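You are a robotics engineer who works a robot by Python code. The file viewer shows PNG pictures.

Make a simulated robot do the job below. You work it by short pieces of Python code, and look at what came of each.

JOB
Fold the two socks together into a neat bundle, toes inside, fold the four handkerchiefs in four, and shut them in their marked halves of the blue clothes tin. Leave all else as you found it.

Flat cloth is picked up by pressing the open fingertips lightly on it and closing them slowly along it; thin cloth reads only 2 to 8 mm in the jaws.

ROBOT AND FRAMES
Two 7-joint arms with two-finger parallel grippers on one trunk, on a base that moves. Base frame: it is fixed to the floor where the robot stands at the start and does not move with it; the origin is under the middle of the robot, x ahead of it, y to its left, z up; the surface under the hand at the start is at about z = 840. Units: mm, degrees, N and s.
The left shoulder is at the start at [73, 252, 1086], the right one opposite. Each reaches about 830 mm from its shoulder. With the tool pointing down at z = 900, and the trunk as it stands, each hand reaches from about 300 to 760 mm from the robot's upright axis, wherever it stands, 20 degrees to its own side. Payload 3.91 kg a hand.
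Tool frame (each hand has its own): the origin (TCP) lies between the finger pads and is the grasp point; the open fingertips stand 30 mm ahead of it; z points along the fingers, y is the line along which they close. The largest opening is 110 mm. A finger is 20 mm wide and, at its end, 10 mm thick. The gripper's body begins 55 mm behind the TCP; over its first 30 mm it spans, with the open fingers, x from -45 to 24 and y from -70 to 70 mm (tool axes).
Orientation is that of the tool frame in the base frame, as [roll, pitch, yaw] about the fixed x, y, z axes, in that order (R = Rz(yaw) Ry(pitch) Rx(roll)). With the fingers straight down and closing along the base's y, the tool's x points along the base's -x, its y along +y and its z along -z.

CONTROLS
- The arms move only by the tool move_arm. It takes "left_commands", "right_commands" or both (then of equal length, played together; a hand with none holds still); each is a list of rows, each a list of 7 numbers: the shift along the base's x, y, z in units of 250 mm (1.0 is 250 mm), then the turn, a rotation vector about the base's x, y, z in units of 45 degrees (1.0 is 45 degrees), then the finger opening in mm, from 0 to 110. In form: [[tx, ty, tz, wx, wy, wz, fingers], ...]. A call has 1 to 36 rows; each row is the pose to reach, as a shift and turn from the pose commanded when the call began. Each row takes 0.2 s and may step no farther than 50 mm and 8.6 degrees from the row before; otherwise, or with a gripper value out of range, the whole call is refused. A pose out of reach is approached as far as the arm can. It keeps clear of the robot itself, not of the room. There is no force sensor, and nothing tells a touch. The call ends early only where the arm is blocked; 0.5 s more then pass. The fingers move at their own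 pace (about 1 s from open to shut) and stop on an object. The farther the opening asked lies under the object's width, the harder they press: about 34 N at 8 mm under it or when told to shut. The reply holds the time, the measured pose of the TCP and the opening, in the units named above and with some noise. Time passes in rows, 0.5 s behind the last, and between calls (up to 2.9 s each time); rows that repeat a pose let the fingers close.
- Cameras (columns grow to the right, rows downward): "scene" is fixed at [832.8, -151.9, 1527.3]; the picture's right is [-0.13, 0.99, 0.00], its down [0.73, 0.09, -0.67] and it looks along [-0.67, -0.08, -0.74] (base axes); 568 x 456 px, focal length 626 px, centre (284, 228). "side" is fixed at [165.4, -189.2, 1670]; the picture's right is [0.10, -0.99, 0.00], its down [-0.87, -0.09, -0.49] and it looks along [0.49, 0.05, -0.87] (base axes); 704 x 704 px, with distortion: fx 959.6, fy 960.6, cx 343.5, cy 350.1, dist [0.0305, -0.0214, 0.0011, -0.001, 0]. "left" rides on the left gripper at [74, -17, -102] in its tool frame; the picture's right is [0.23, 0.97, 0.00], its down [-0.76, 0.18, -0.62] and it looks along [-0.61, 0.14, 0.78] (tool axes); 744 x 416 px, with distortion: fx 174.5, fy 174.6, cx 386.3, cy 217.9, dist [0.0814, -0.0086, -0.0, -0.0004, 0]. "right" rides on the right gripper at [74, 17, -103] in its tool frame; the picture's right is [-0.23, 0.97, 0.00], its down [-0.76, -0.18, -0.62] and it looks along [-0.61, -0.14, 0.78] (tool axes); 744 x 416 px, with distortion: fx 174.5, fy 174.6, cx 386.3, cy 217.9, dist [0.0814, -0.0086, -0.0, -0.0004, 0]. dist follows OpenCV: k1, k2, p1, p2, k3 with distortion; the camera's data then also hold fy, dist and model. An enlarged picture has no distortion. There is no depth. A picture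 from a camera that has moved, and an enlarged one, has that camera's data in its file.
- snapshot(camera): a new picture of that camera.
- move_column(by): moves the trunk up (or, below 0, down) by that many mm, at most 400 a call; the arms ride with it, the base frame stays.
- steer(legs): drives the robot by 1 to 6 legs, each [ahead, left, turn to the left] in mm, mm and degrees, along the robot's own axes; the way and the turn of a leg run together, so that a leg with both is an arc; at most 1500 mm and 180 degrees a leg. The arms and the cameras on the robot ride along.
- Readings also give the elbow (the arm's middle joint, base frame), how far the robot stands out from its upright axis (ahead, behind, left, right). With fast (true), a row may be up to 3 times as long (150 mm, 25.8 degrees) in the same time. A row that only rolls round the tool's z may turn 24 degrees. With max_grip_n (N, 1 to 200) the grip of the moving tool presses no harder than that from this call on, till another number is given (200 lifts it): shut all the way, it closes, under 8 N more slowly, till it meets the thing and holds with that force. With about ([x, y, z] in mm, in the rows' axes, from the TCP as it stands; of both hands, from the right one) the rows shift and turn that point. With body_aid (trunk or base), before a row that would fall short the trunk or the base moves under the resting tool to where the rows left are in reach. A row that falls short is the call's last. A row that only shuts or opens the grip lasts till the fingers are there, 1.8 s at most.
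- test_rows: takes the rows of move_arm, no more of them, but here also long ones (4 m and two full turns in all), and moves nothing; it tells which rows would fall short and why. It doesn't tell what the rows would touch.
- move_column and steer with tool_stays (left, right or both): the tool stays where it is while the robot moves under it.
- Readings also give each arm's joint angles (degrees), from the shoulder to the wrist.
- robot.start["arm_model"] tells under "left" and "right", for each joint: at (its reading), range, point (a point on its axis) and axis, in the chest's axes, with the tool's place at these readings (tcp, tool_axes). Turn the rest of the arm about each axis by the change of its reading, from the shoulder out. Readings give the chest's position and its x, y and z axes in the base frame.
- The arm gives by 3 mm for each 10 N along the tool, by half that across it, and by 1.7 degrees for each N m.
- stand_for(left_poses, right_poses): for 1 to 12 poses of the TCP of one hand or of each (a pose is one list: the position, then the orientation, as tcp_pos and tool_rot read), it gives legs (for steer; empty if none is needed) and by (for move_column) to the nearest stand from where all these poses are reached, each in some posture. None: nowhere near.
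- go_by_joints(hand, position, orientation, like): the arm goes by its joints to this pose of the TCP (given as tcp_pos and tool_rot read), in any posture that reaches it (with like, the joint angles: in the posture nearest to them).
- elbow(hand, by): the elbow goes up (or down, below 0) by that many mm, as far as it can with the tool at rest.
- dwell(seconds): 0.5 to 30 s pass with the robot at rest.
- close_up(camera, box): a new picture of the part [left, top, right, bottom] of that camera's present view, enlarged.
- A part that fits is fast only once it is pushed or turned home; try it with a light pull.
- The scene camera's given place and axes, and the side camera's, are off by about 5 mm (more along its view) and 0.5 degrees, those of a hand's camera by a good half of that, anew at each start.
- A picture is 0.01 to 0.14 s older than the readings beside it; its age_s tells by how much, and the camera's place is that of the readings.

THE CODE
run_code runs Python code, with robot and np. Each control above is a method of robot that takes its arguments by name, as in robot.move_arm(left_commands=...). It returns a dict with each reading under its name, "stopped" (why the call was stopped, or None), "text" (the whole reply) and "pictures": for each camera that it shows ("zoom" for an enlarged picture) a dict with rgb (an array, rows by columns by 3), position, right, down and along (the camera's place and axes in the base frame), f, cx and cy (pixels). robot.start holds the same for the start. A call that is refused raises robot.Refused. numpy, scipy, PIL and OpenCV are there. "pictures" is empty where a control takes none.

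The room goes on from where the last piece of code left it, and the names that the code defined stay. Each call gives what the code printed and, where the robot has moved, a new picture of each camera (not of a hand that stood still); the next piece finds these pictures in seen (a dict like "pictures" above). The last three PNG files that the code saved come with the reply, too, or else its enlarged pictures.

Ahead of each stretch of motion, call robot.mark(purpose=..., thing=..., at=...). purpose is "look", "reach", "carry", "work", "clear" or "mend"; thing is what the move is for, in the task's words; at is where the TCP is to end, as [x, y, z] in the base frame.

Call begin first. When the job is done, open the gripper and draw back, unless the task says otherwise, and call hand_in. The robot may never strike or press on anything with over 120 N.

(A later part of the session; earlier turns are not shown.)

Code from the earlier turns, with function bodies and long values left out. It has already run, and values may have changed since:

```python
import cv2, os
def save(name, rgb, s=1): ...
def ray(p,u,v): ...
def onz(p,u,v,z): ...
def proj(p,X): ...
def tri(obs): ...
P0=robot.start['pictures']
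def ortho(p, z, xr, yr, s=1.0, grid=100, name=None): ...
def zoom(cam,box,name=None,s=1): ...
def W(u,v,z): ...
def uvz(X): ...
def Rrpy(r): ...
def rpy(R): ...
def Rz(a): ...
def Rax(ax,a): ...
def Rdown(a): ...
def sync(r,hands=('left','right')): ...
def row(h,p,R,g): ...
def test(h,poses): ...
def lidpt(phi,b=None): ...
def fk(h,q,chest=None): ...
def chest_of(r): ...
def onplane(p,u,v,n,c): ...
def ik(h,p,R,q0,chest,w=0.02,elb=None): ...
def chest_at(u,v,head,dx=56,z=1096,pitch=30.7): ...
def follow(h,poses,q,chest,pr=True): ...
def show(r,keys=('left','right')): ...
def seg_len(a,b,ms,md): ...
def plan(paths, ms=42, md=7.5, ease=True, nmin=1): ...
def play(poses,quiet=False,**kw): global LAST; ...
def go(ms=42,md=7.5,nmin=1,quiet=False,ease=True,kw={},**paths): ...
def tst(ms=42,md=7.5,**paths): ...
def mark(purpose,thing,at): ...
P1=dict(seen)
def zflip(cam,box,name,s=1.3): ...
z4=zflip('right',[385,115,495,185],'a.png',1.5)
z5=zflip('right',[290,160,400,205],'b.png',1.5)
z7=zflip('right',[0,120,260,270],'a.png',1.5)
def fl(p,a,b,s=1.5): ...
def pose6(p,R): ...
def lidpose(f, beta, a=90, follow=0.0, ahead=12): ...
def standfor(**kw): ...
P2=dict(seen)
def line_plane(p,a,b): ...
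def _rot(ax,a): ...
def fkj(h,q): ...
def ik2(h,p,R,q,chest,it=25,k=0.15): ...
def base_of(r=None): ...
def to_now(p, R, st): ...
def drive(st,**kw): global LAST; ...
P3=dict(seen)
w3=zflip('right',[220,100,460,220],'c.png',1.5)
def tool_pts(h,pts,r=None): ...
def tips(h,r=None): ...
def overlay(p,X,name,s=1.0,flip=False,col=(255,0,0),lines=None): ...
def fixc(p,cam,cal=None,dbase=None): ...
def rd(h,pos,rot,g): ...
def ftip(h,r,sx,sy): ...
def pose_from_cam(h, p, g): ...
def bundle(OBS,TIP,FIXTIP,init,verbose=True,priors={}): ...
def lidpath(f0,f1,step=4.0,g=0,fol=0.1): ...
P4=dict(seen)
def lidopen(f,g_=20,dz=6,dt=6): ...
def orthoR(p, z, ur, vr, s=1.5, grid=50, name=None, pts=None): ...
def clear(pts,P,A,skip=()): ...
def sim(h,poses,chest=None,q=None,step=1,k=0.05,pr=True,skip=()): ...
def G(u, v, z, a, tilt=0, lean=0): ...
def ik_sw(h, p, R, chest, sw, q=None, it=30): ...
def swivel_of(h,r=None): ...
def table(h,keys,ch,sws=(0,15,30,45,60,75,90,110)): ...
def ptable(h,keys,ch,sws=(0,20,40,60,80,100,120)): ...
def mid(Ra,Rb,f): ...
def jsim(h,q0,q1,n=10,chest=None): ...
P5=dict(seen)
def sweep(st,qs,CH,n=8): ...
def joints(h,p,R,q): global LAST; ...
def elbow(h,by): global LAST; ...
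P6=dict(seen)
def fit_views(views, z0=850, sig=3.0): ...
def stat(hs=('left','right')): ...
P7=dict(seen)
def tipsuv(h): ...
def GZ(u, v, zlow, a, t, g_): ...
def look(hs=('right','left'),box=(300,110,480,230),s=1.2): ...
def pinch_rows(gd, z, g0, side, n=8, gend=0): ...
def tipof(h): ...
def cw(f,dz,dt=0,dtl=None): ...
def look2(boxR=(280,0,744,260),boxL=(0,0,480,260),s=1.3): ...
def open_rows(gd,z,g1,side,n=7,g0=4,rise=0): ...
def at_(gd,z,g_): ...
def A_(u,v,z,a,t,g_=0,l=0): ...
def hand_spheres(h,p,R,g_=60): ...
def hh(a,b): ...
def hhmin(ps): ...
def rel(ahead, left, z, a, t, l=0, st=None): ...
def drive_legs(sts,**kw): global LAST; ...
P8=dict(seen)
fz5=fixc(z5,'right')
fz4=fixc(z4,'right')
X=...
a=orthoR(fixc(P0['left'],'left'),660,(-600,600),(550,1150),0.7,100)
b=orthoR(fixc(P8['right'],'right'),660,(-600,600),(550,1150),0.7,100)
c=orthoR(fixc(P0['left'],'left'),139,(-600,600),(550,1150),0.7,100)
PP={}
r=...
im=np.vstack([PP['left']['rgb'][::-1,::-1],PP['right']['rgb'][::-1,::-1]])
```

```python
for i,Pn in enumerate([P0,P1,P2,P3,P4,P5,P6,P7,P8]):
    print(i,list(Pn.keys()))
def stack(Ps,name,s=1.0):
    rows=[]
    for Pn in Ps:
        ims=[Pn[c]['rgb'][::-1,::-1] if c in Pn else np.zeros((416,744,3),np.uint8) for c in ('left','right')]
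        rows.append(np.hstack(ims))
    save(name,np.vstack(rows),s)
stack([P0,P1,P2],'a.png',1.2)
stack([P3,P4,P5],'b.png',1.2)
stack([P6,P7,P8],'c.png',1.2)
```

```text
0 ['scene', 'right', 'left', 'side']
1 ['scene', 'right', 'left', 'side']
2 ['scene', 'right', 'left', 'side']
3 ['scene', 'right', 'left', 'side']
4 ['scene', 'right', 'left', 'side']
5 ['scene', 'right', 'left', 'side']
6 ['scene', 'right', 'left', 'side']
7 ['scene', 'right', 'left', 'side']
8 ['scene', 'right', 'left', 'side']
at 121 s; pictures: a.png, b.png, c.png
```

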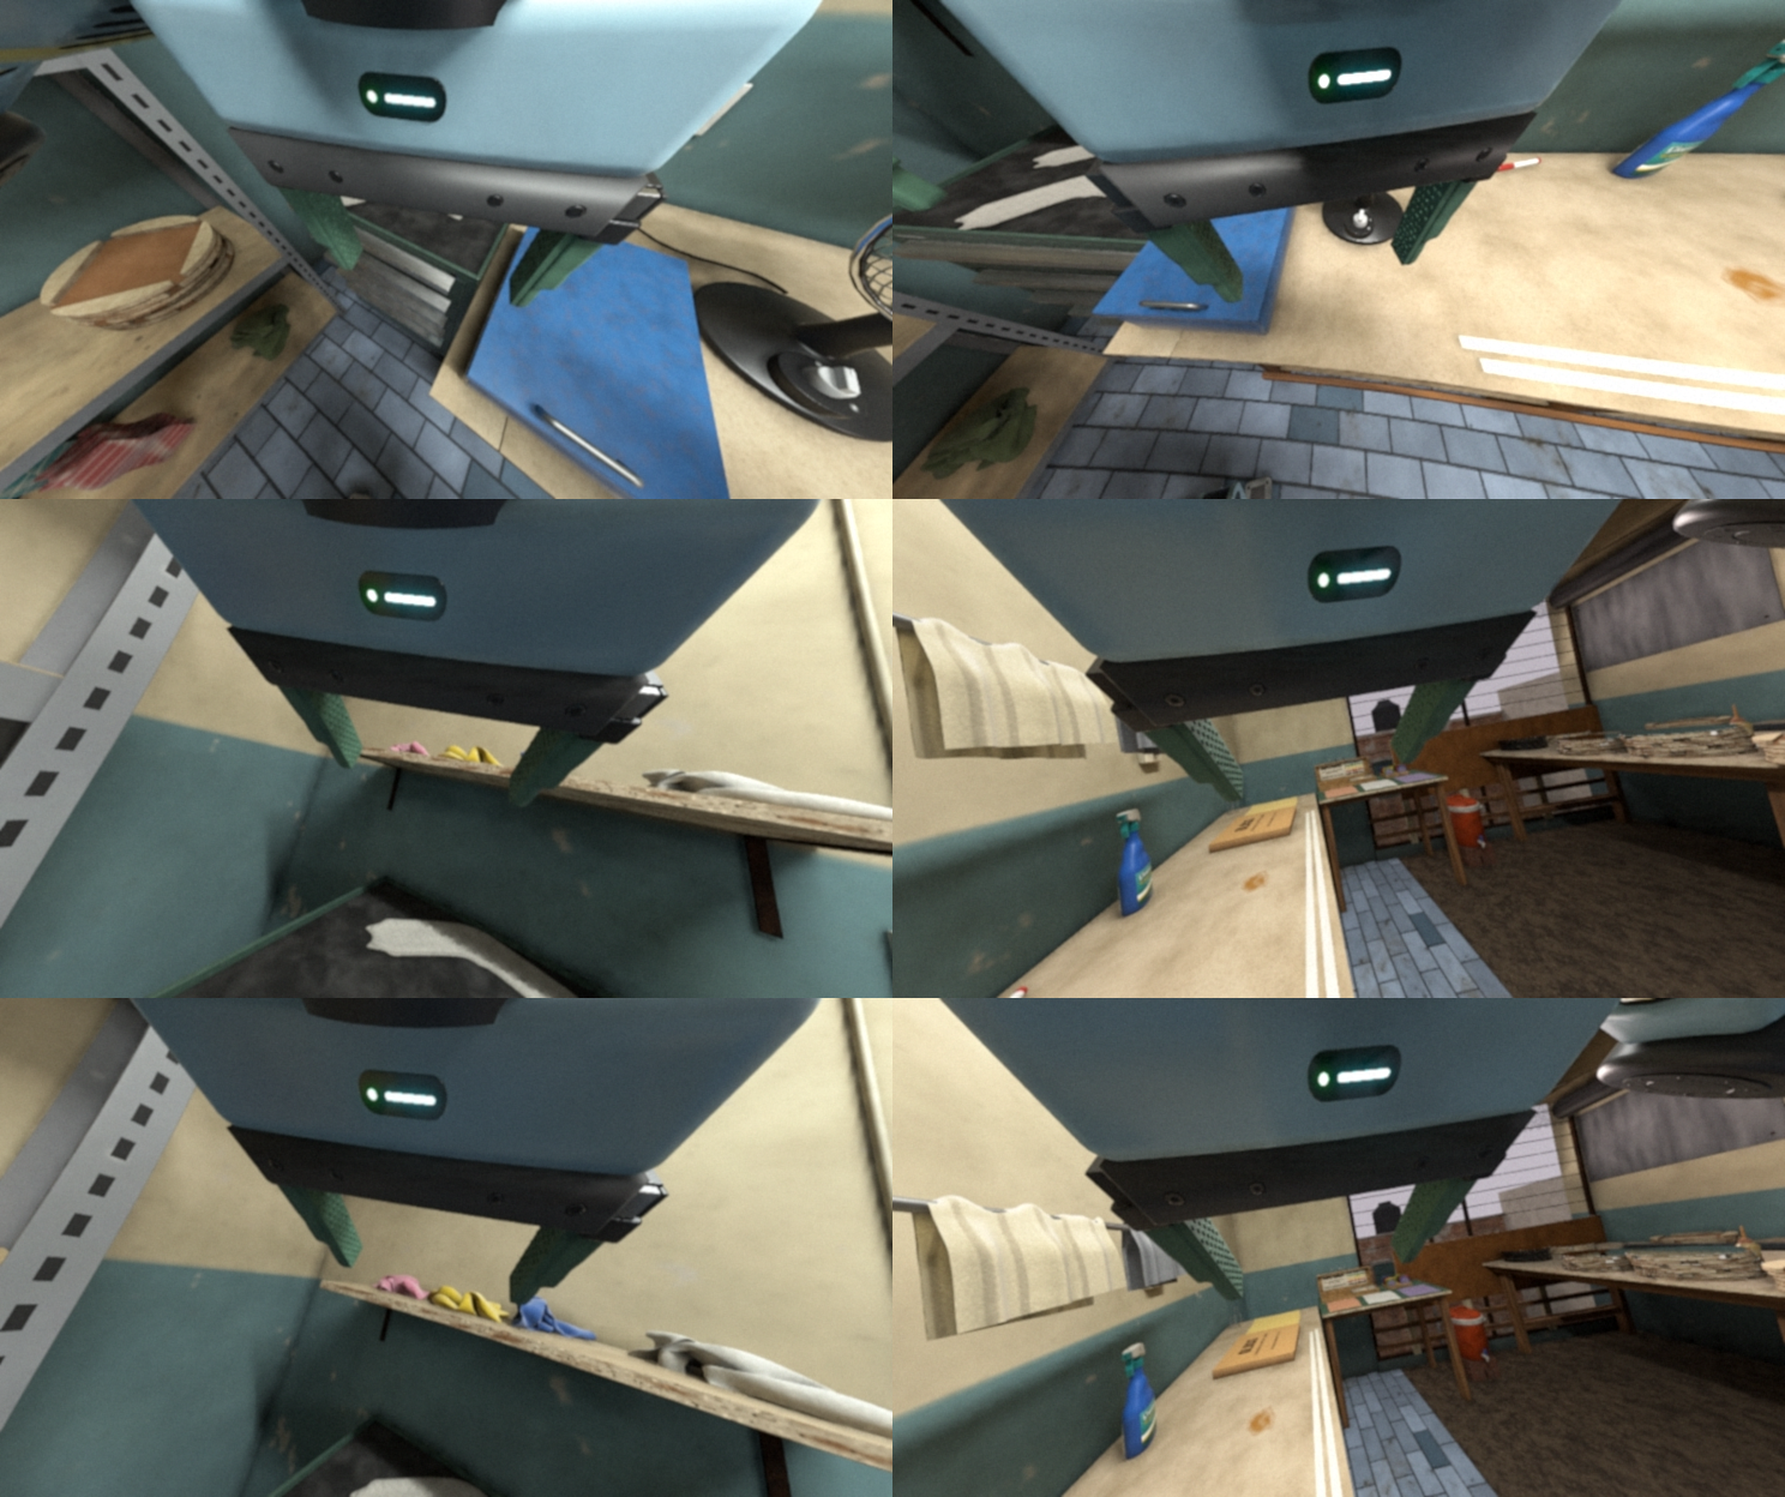

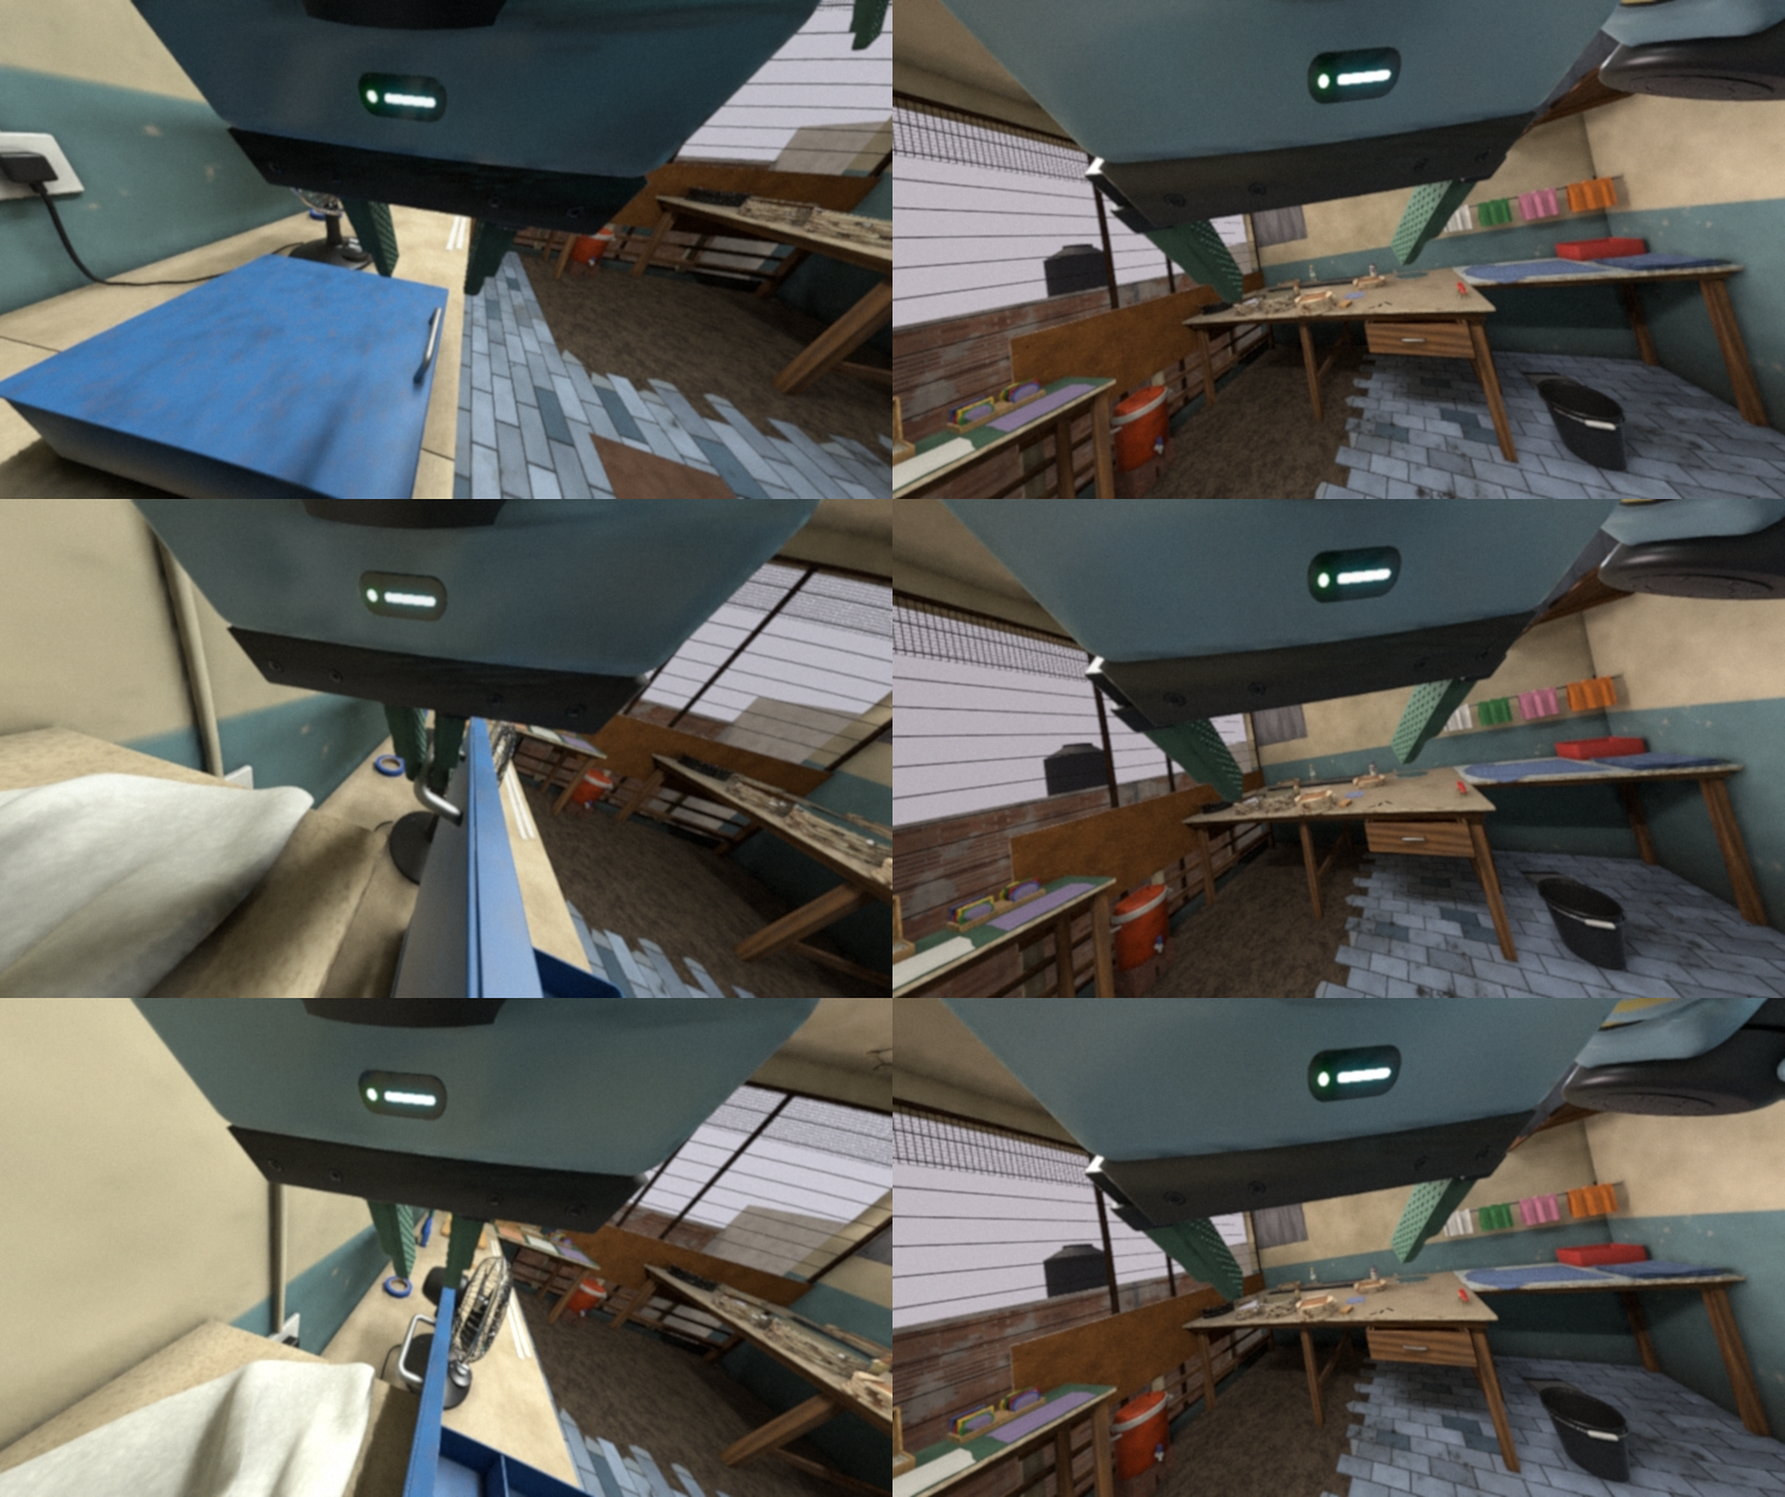

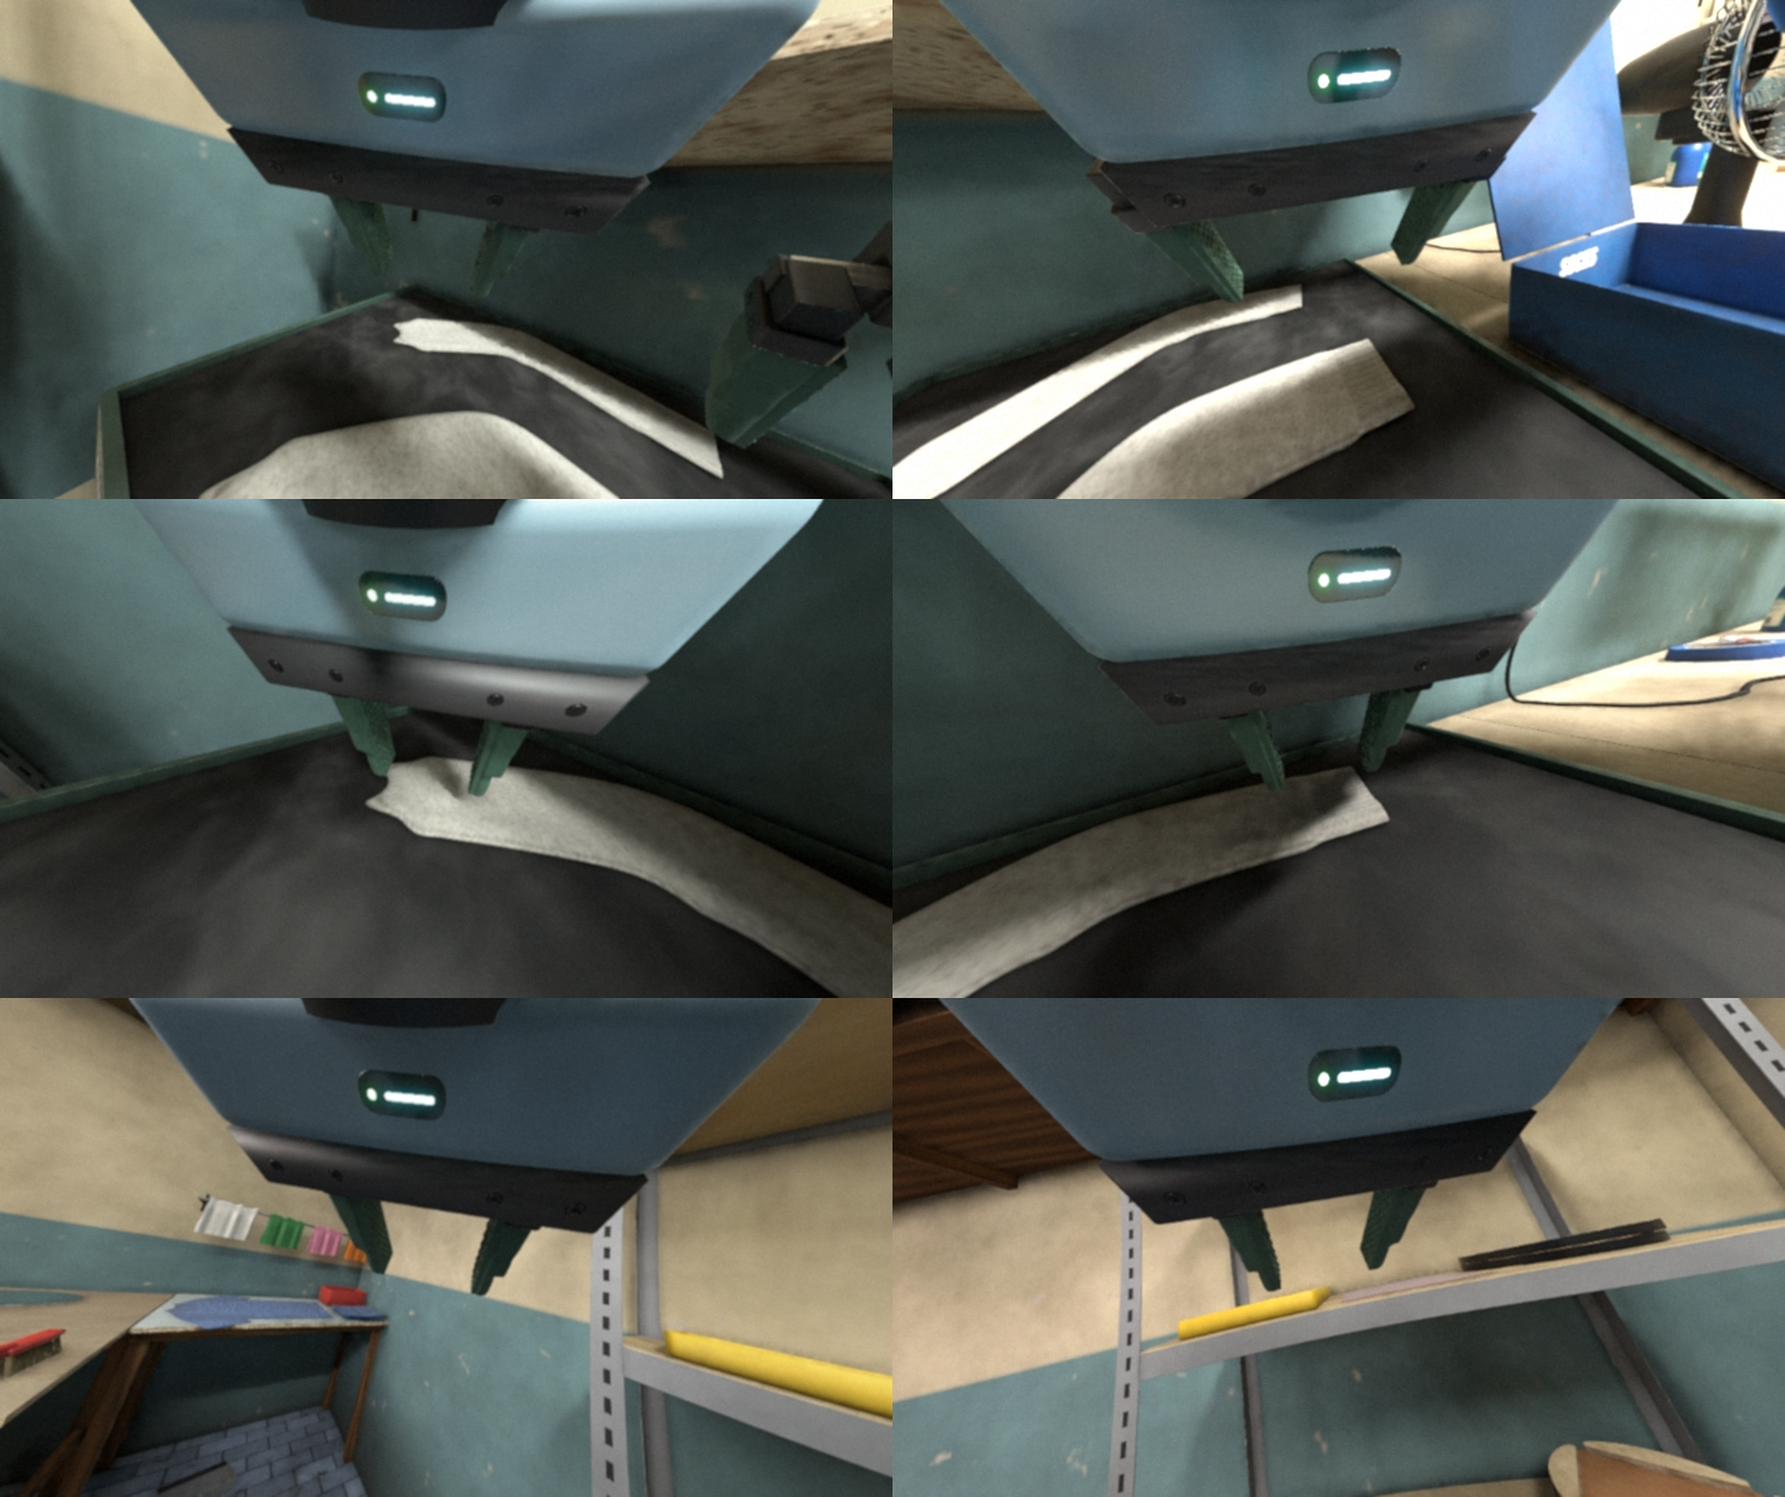

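```python
def zf_(cam,box,name,s=1.3):
    # box in flipped picture coords
    l,t,r_,b=box
    return zflip(cam,[744-r_,416-b,744-l,416-t],name,s)
q1=zf_('right',[340,190,540,290],'a.png',1.6)
q2=zf_('right',[440,160,680,270],'b.png',1.6)
print(uvz(q1['position']))
```

```text
[-203.1  307.2 1200.3]
at 121 s; pictures: a.png, b.png
```

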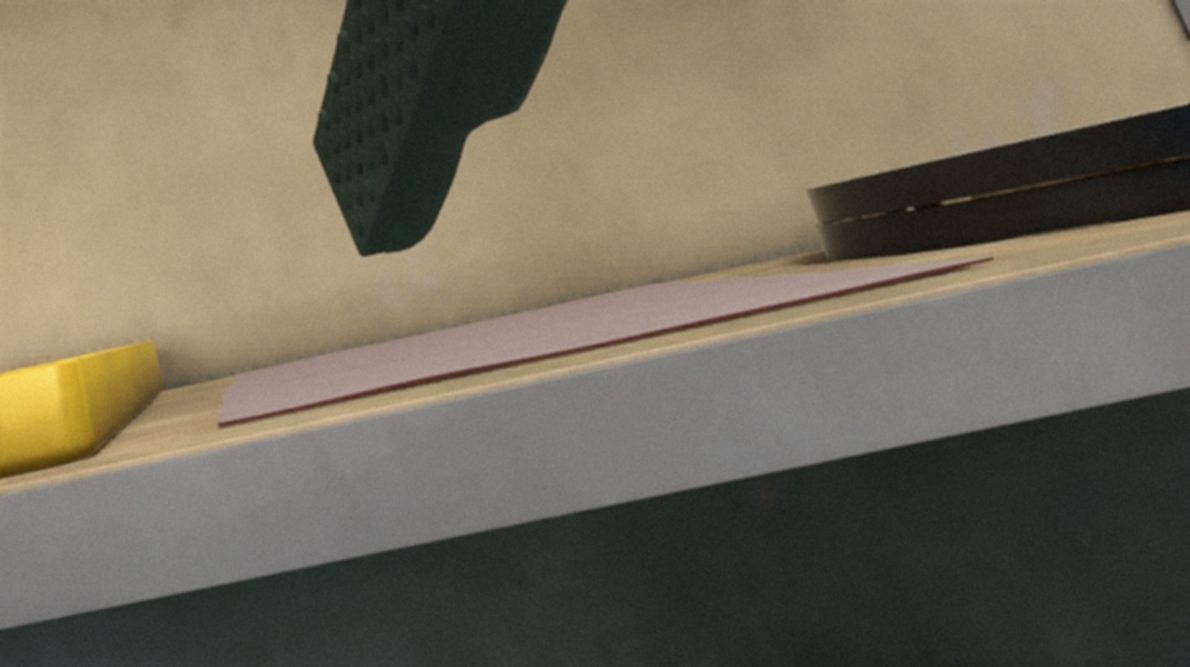

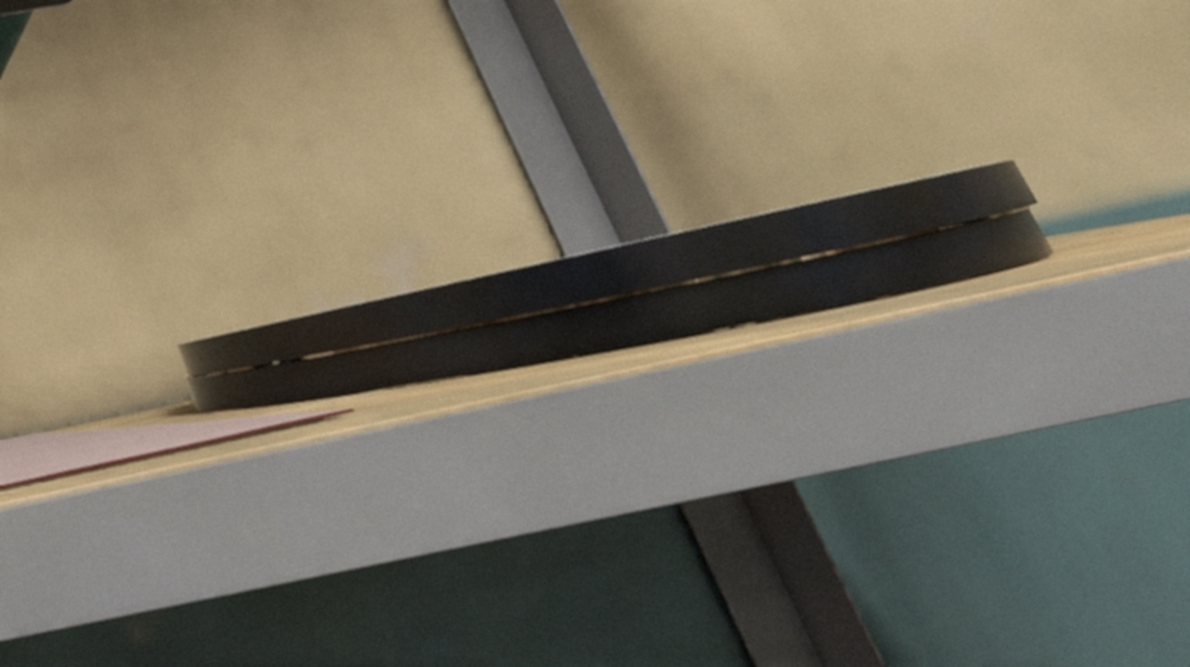

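```python
cands={k:v for k,v in list(globals().items()) if isinstance(v,dict) and 'rgb' in v and 'position' in v}
for k_,v_ in cands.items(): print(k_,np.asarray(v_['rgb']).shape,uvz(v_['position']).round(0),round(v_['f']))
def sheet(keys,name,w=880):
    ims=[]
    for k_ in keys:
        im=np.asarray(cands[k_]['rgb'])[::-1,::-1].astype(np.uint8); im=cv2.resize(im,(w,int(im.shape[0]*w/im.shape[1]))); im=np.ascontiguousarray(im)
        cv2.putText(im,k_,(10,30),0,1,(255,255,0),2); ims.append(im)
    H=max(i.shape[0] for i in ims); ims=[np.pad(i,((0,H-i.shape[0]),(0,0),(0,0))) for i in ims]
    if len(ims)%2: ims.append(np.zeros_like(ims[0]))
    save(name,np.vstack([np.hstack(ims[i:i+2]) for i in range(0,len(ims),2)]))
sheet(['y1','y2','y3','w1','w2','w3'],'a.png')
sheet(['v1','v2','v3','v4'],'b.png')
```

```text
sc (456, 568, 3) [ 839.  116. 1527.] 626
sd (704, 704, 3) [ 216. -128. 1670.] 960
L (416, 744, 3) [ 358.   41. 1229.] 174
R_ (416, 744, 3) [ 330. -300. 1237.] 174
zs (456, 568, 3) [ 839.  116. 1527.] 1161
zb (704, 704, 3) [ 216. -128. 1670.] 2091
zf (704, 704, 3) [ 216. -128. 1670.] 2418
zl (417, 744, 3) [ 358.   41. 1229.] 425
zr (417, 744, 3) [ 330. -300. 1237.] 532
zl2 (417, 744, 3) [ 358.   41. 1229.] 203
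z1 (417, 744, 3) [ 387. -380. 1198.] 822
z2 (417, 744, 3) [ 387. -380. 1198.] 275
z3 (417, 744, 3) [ 421.  310. 1125.] 286
z4 (417, 744, 3) [ 387. -380. 1198.] 1064
z5 (417, 744, 3) [ 387. -380. 1198.] 1205
z6 (417, 744, 3) [ 421.  310. 1125.] 827
z7 (417, 744, 3) [ 387. -380. 1198.] 511
z8 (417, 744, 3) [ 421.  310. 1125.] 401
z9 (417, 744, 3) [ 387. -380. 1198.] 251
zk (456, 568, 3) [ 839.  116. 1527.] 752
y1 (417, 744, 3) [ 422.  311. 1233.] 521
y2 (417, 744, 3) [ 422.  311. 1233.] 561
y3 (417, 744, 3) [ 388. -380. 1307.] 505
w1 (417, 744, 3) [  55. -304. 1308.] 798
w2 (417, 744, 3) [  55. -304. 1308.] 537
w3 (417, 744, 3) [  55. -304. 1308.] 566
a1 (704, 704, 3) [ 216. -128. 1670.] 3072
a2 (456, 568, 3) [ 839.  116. 1527.] 2380
a3 (417, 744, 3) [ 403.   82. 1132.] 547
a4 (417, 744, 3) [  55. -304. 1308.] 665
a5 (417, 744, 3) [ 403.   82. 1132.] 1190
fa3 (417, 744, 3) [ 402.   82. 1136.] 547
zz (417, 744, 3) [ 835.   36. 1304.] 532
fz (417, 744, 3) [ 498.   23. 1145.] 329
sdF (704, 704, 3) [ 217. -127. 1669.] 960
s4 (704, 704, 3) [ 217. -127. 1669.] 960
s5 (704, 704, 3) [ 217. -127. 1669.] 960
zr6 (417, 744, 3) [ 602.  263. 1037.] 400
zl6 (417, 744, 3) [ 568.  348. 1057.] 300
zr7 (417, 744, 3) [809. 287. 959.] 524
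zl7 (417, 744, 3) [770. 435. 982.] 564
zR (417, 744, 3) [ 575.  -83. 1132.] 355
zL (417, 744, 3) [ 655.  247. 1019.] 316
zc (417, 744, 3) [578. 364. 956.] 1137
fw (417, 744, 3) [  57. -306. 1308.] 537
sn (416, 744, 3) [ 655.  247. 1019.] 174
f5 (416, 744, 3) [ 834.   75. 1430.] 174
f6 (416, 744, 3) [ 602.  265. 1037.] 174
zs_ (704, 704, 3) [ 216. -128. 1670.] 3075
f3 (416, 744, 3) [  57. -306. 1308.] 174
f5r (416, 744, 3) [  60. -307. 1360.] 174
f2r (416, 744, 3) [ 390. -380. 1307.] 174
v1 (417, 744, 3) [-203.  307. 1200.] 762
v2 (417, 744, 3) [-491.  211. 1206.] 1147
v3 (417, 744, 3) [-491.  211. 1206.] 634
v4 (417, 744, 3) [-491.  211. 1206.] 1993
f8 (417, 744, 3) [-488.  210. 1209.] 634
fz5 (417, 744, 3) [ 388. -380. 1198.] 1205
fz4 (417, 744, 3) [ 388. -380. 1198.] 1064
q1 (417, 744, 3) [-203.  307. 1200.] 691
q2 (417, 744, 3) [-203.  307. 1200.] 652
at 121 s; pictures: a.png, b.png
```

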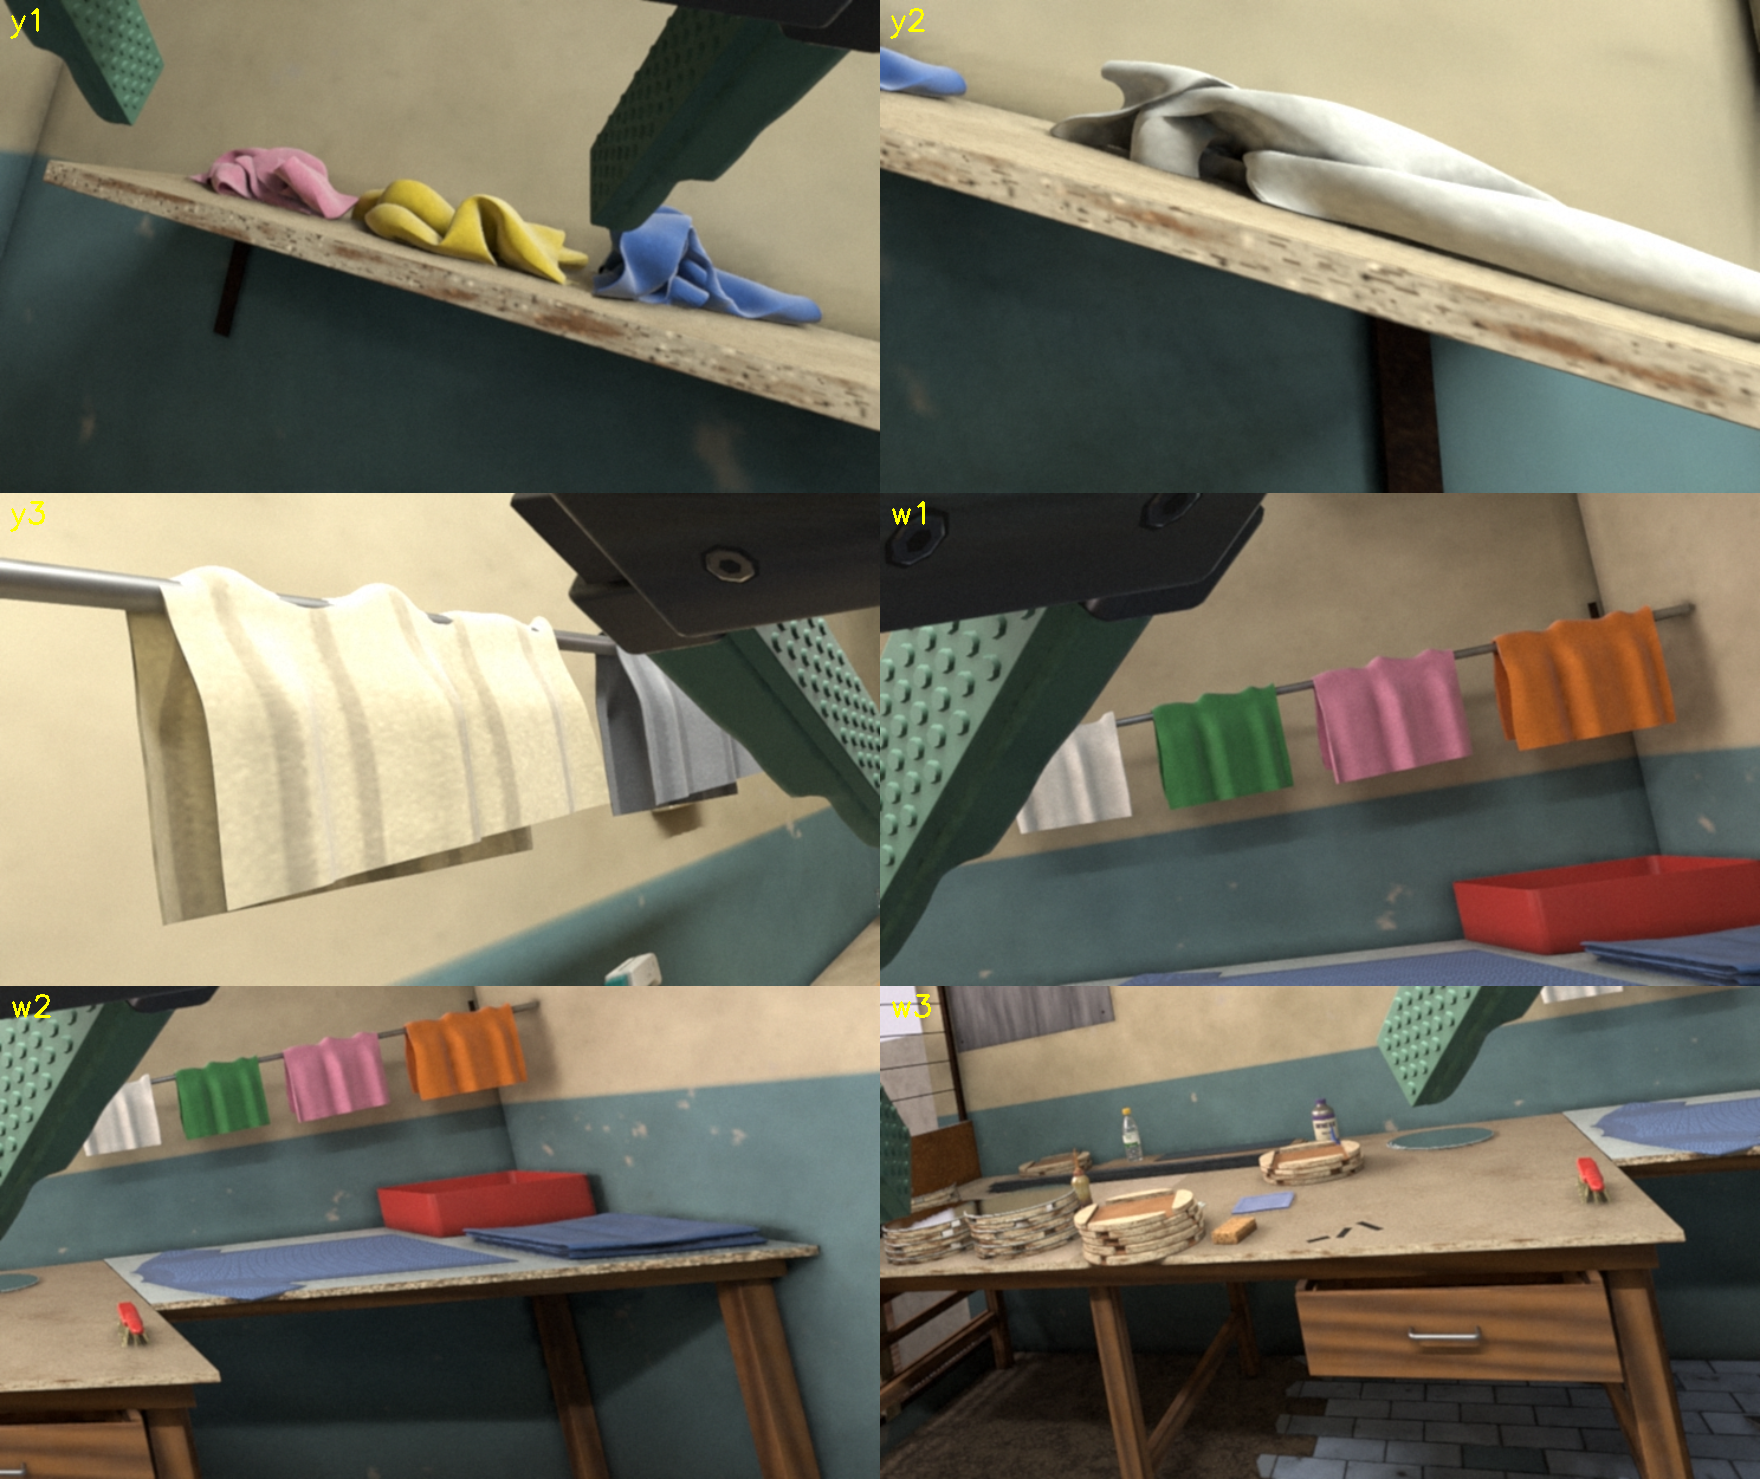

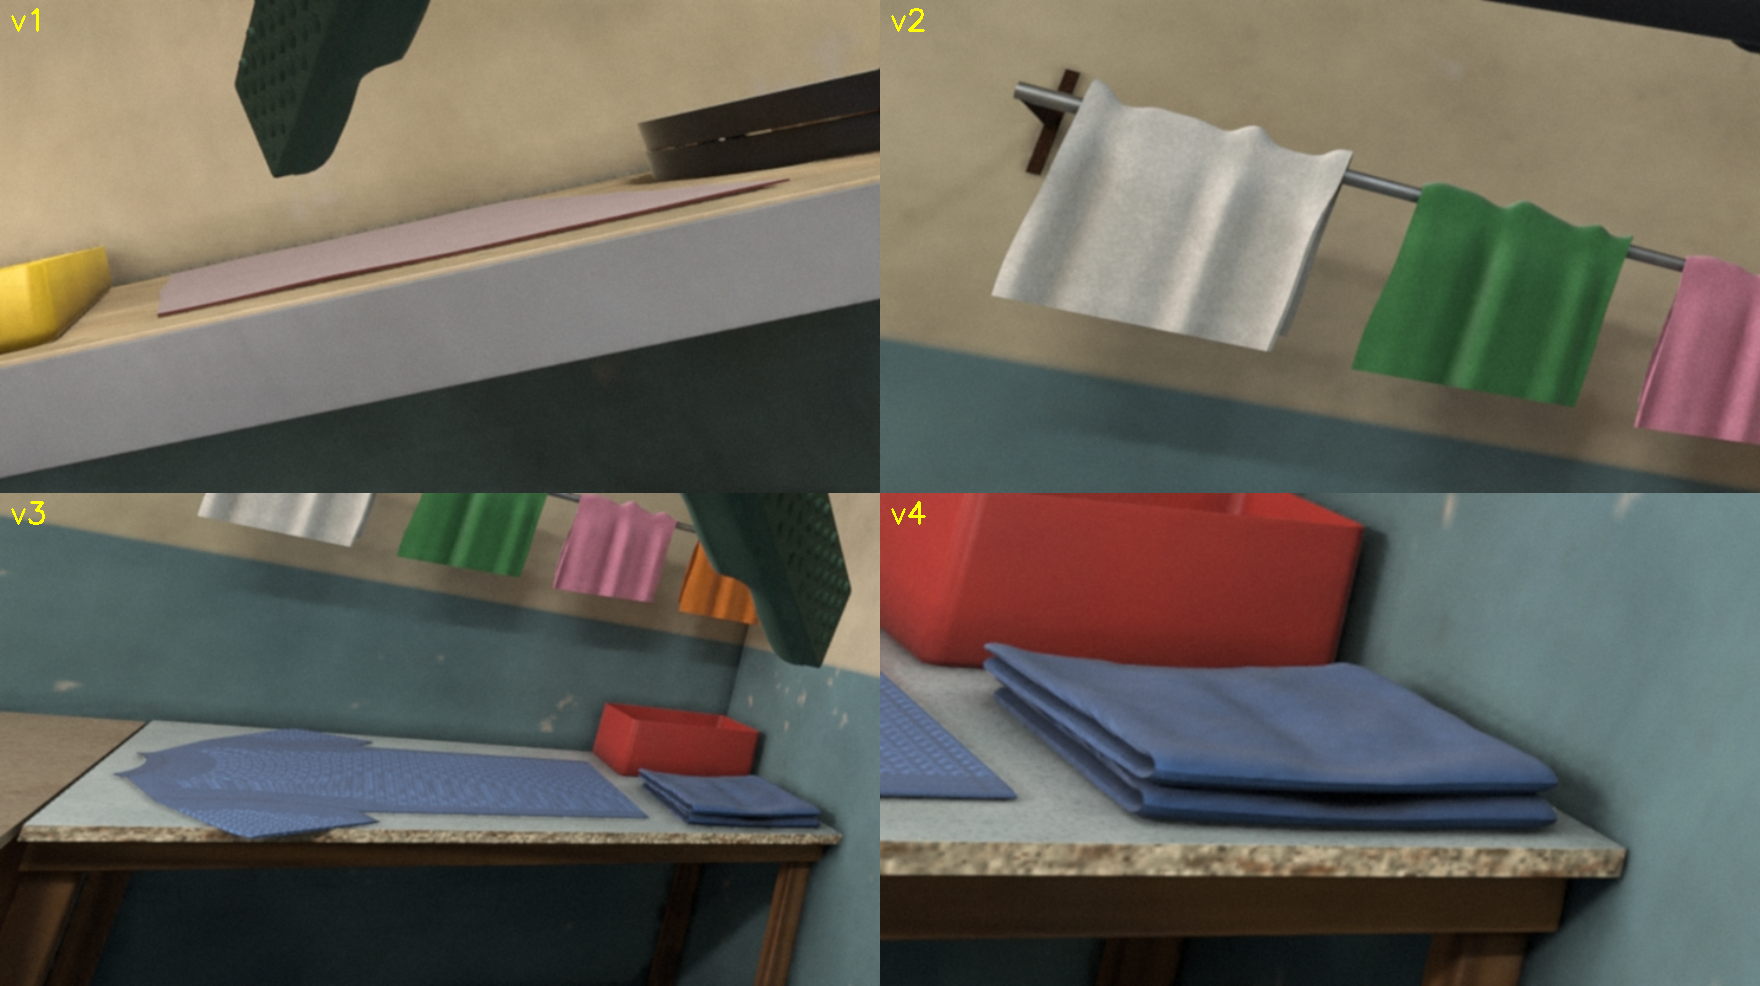

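```python
sheet(['z1','z4','z5','z7','z9','a4'],'a.png')
sheet(['zl','zl2','zr','z2','z3','z8'],'b.png')
```

```text
at 121 s; pictures: a.png, b.png
```

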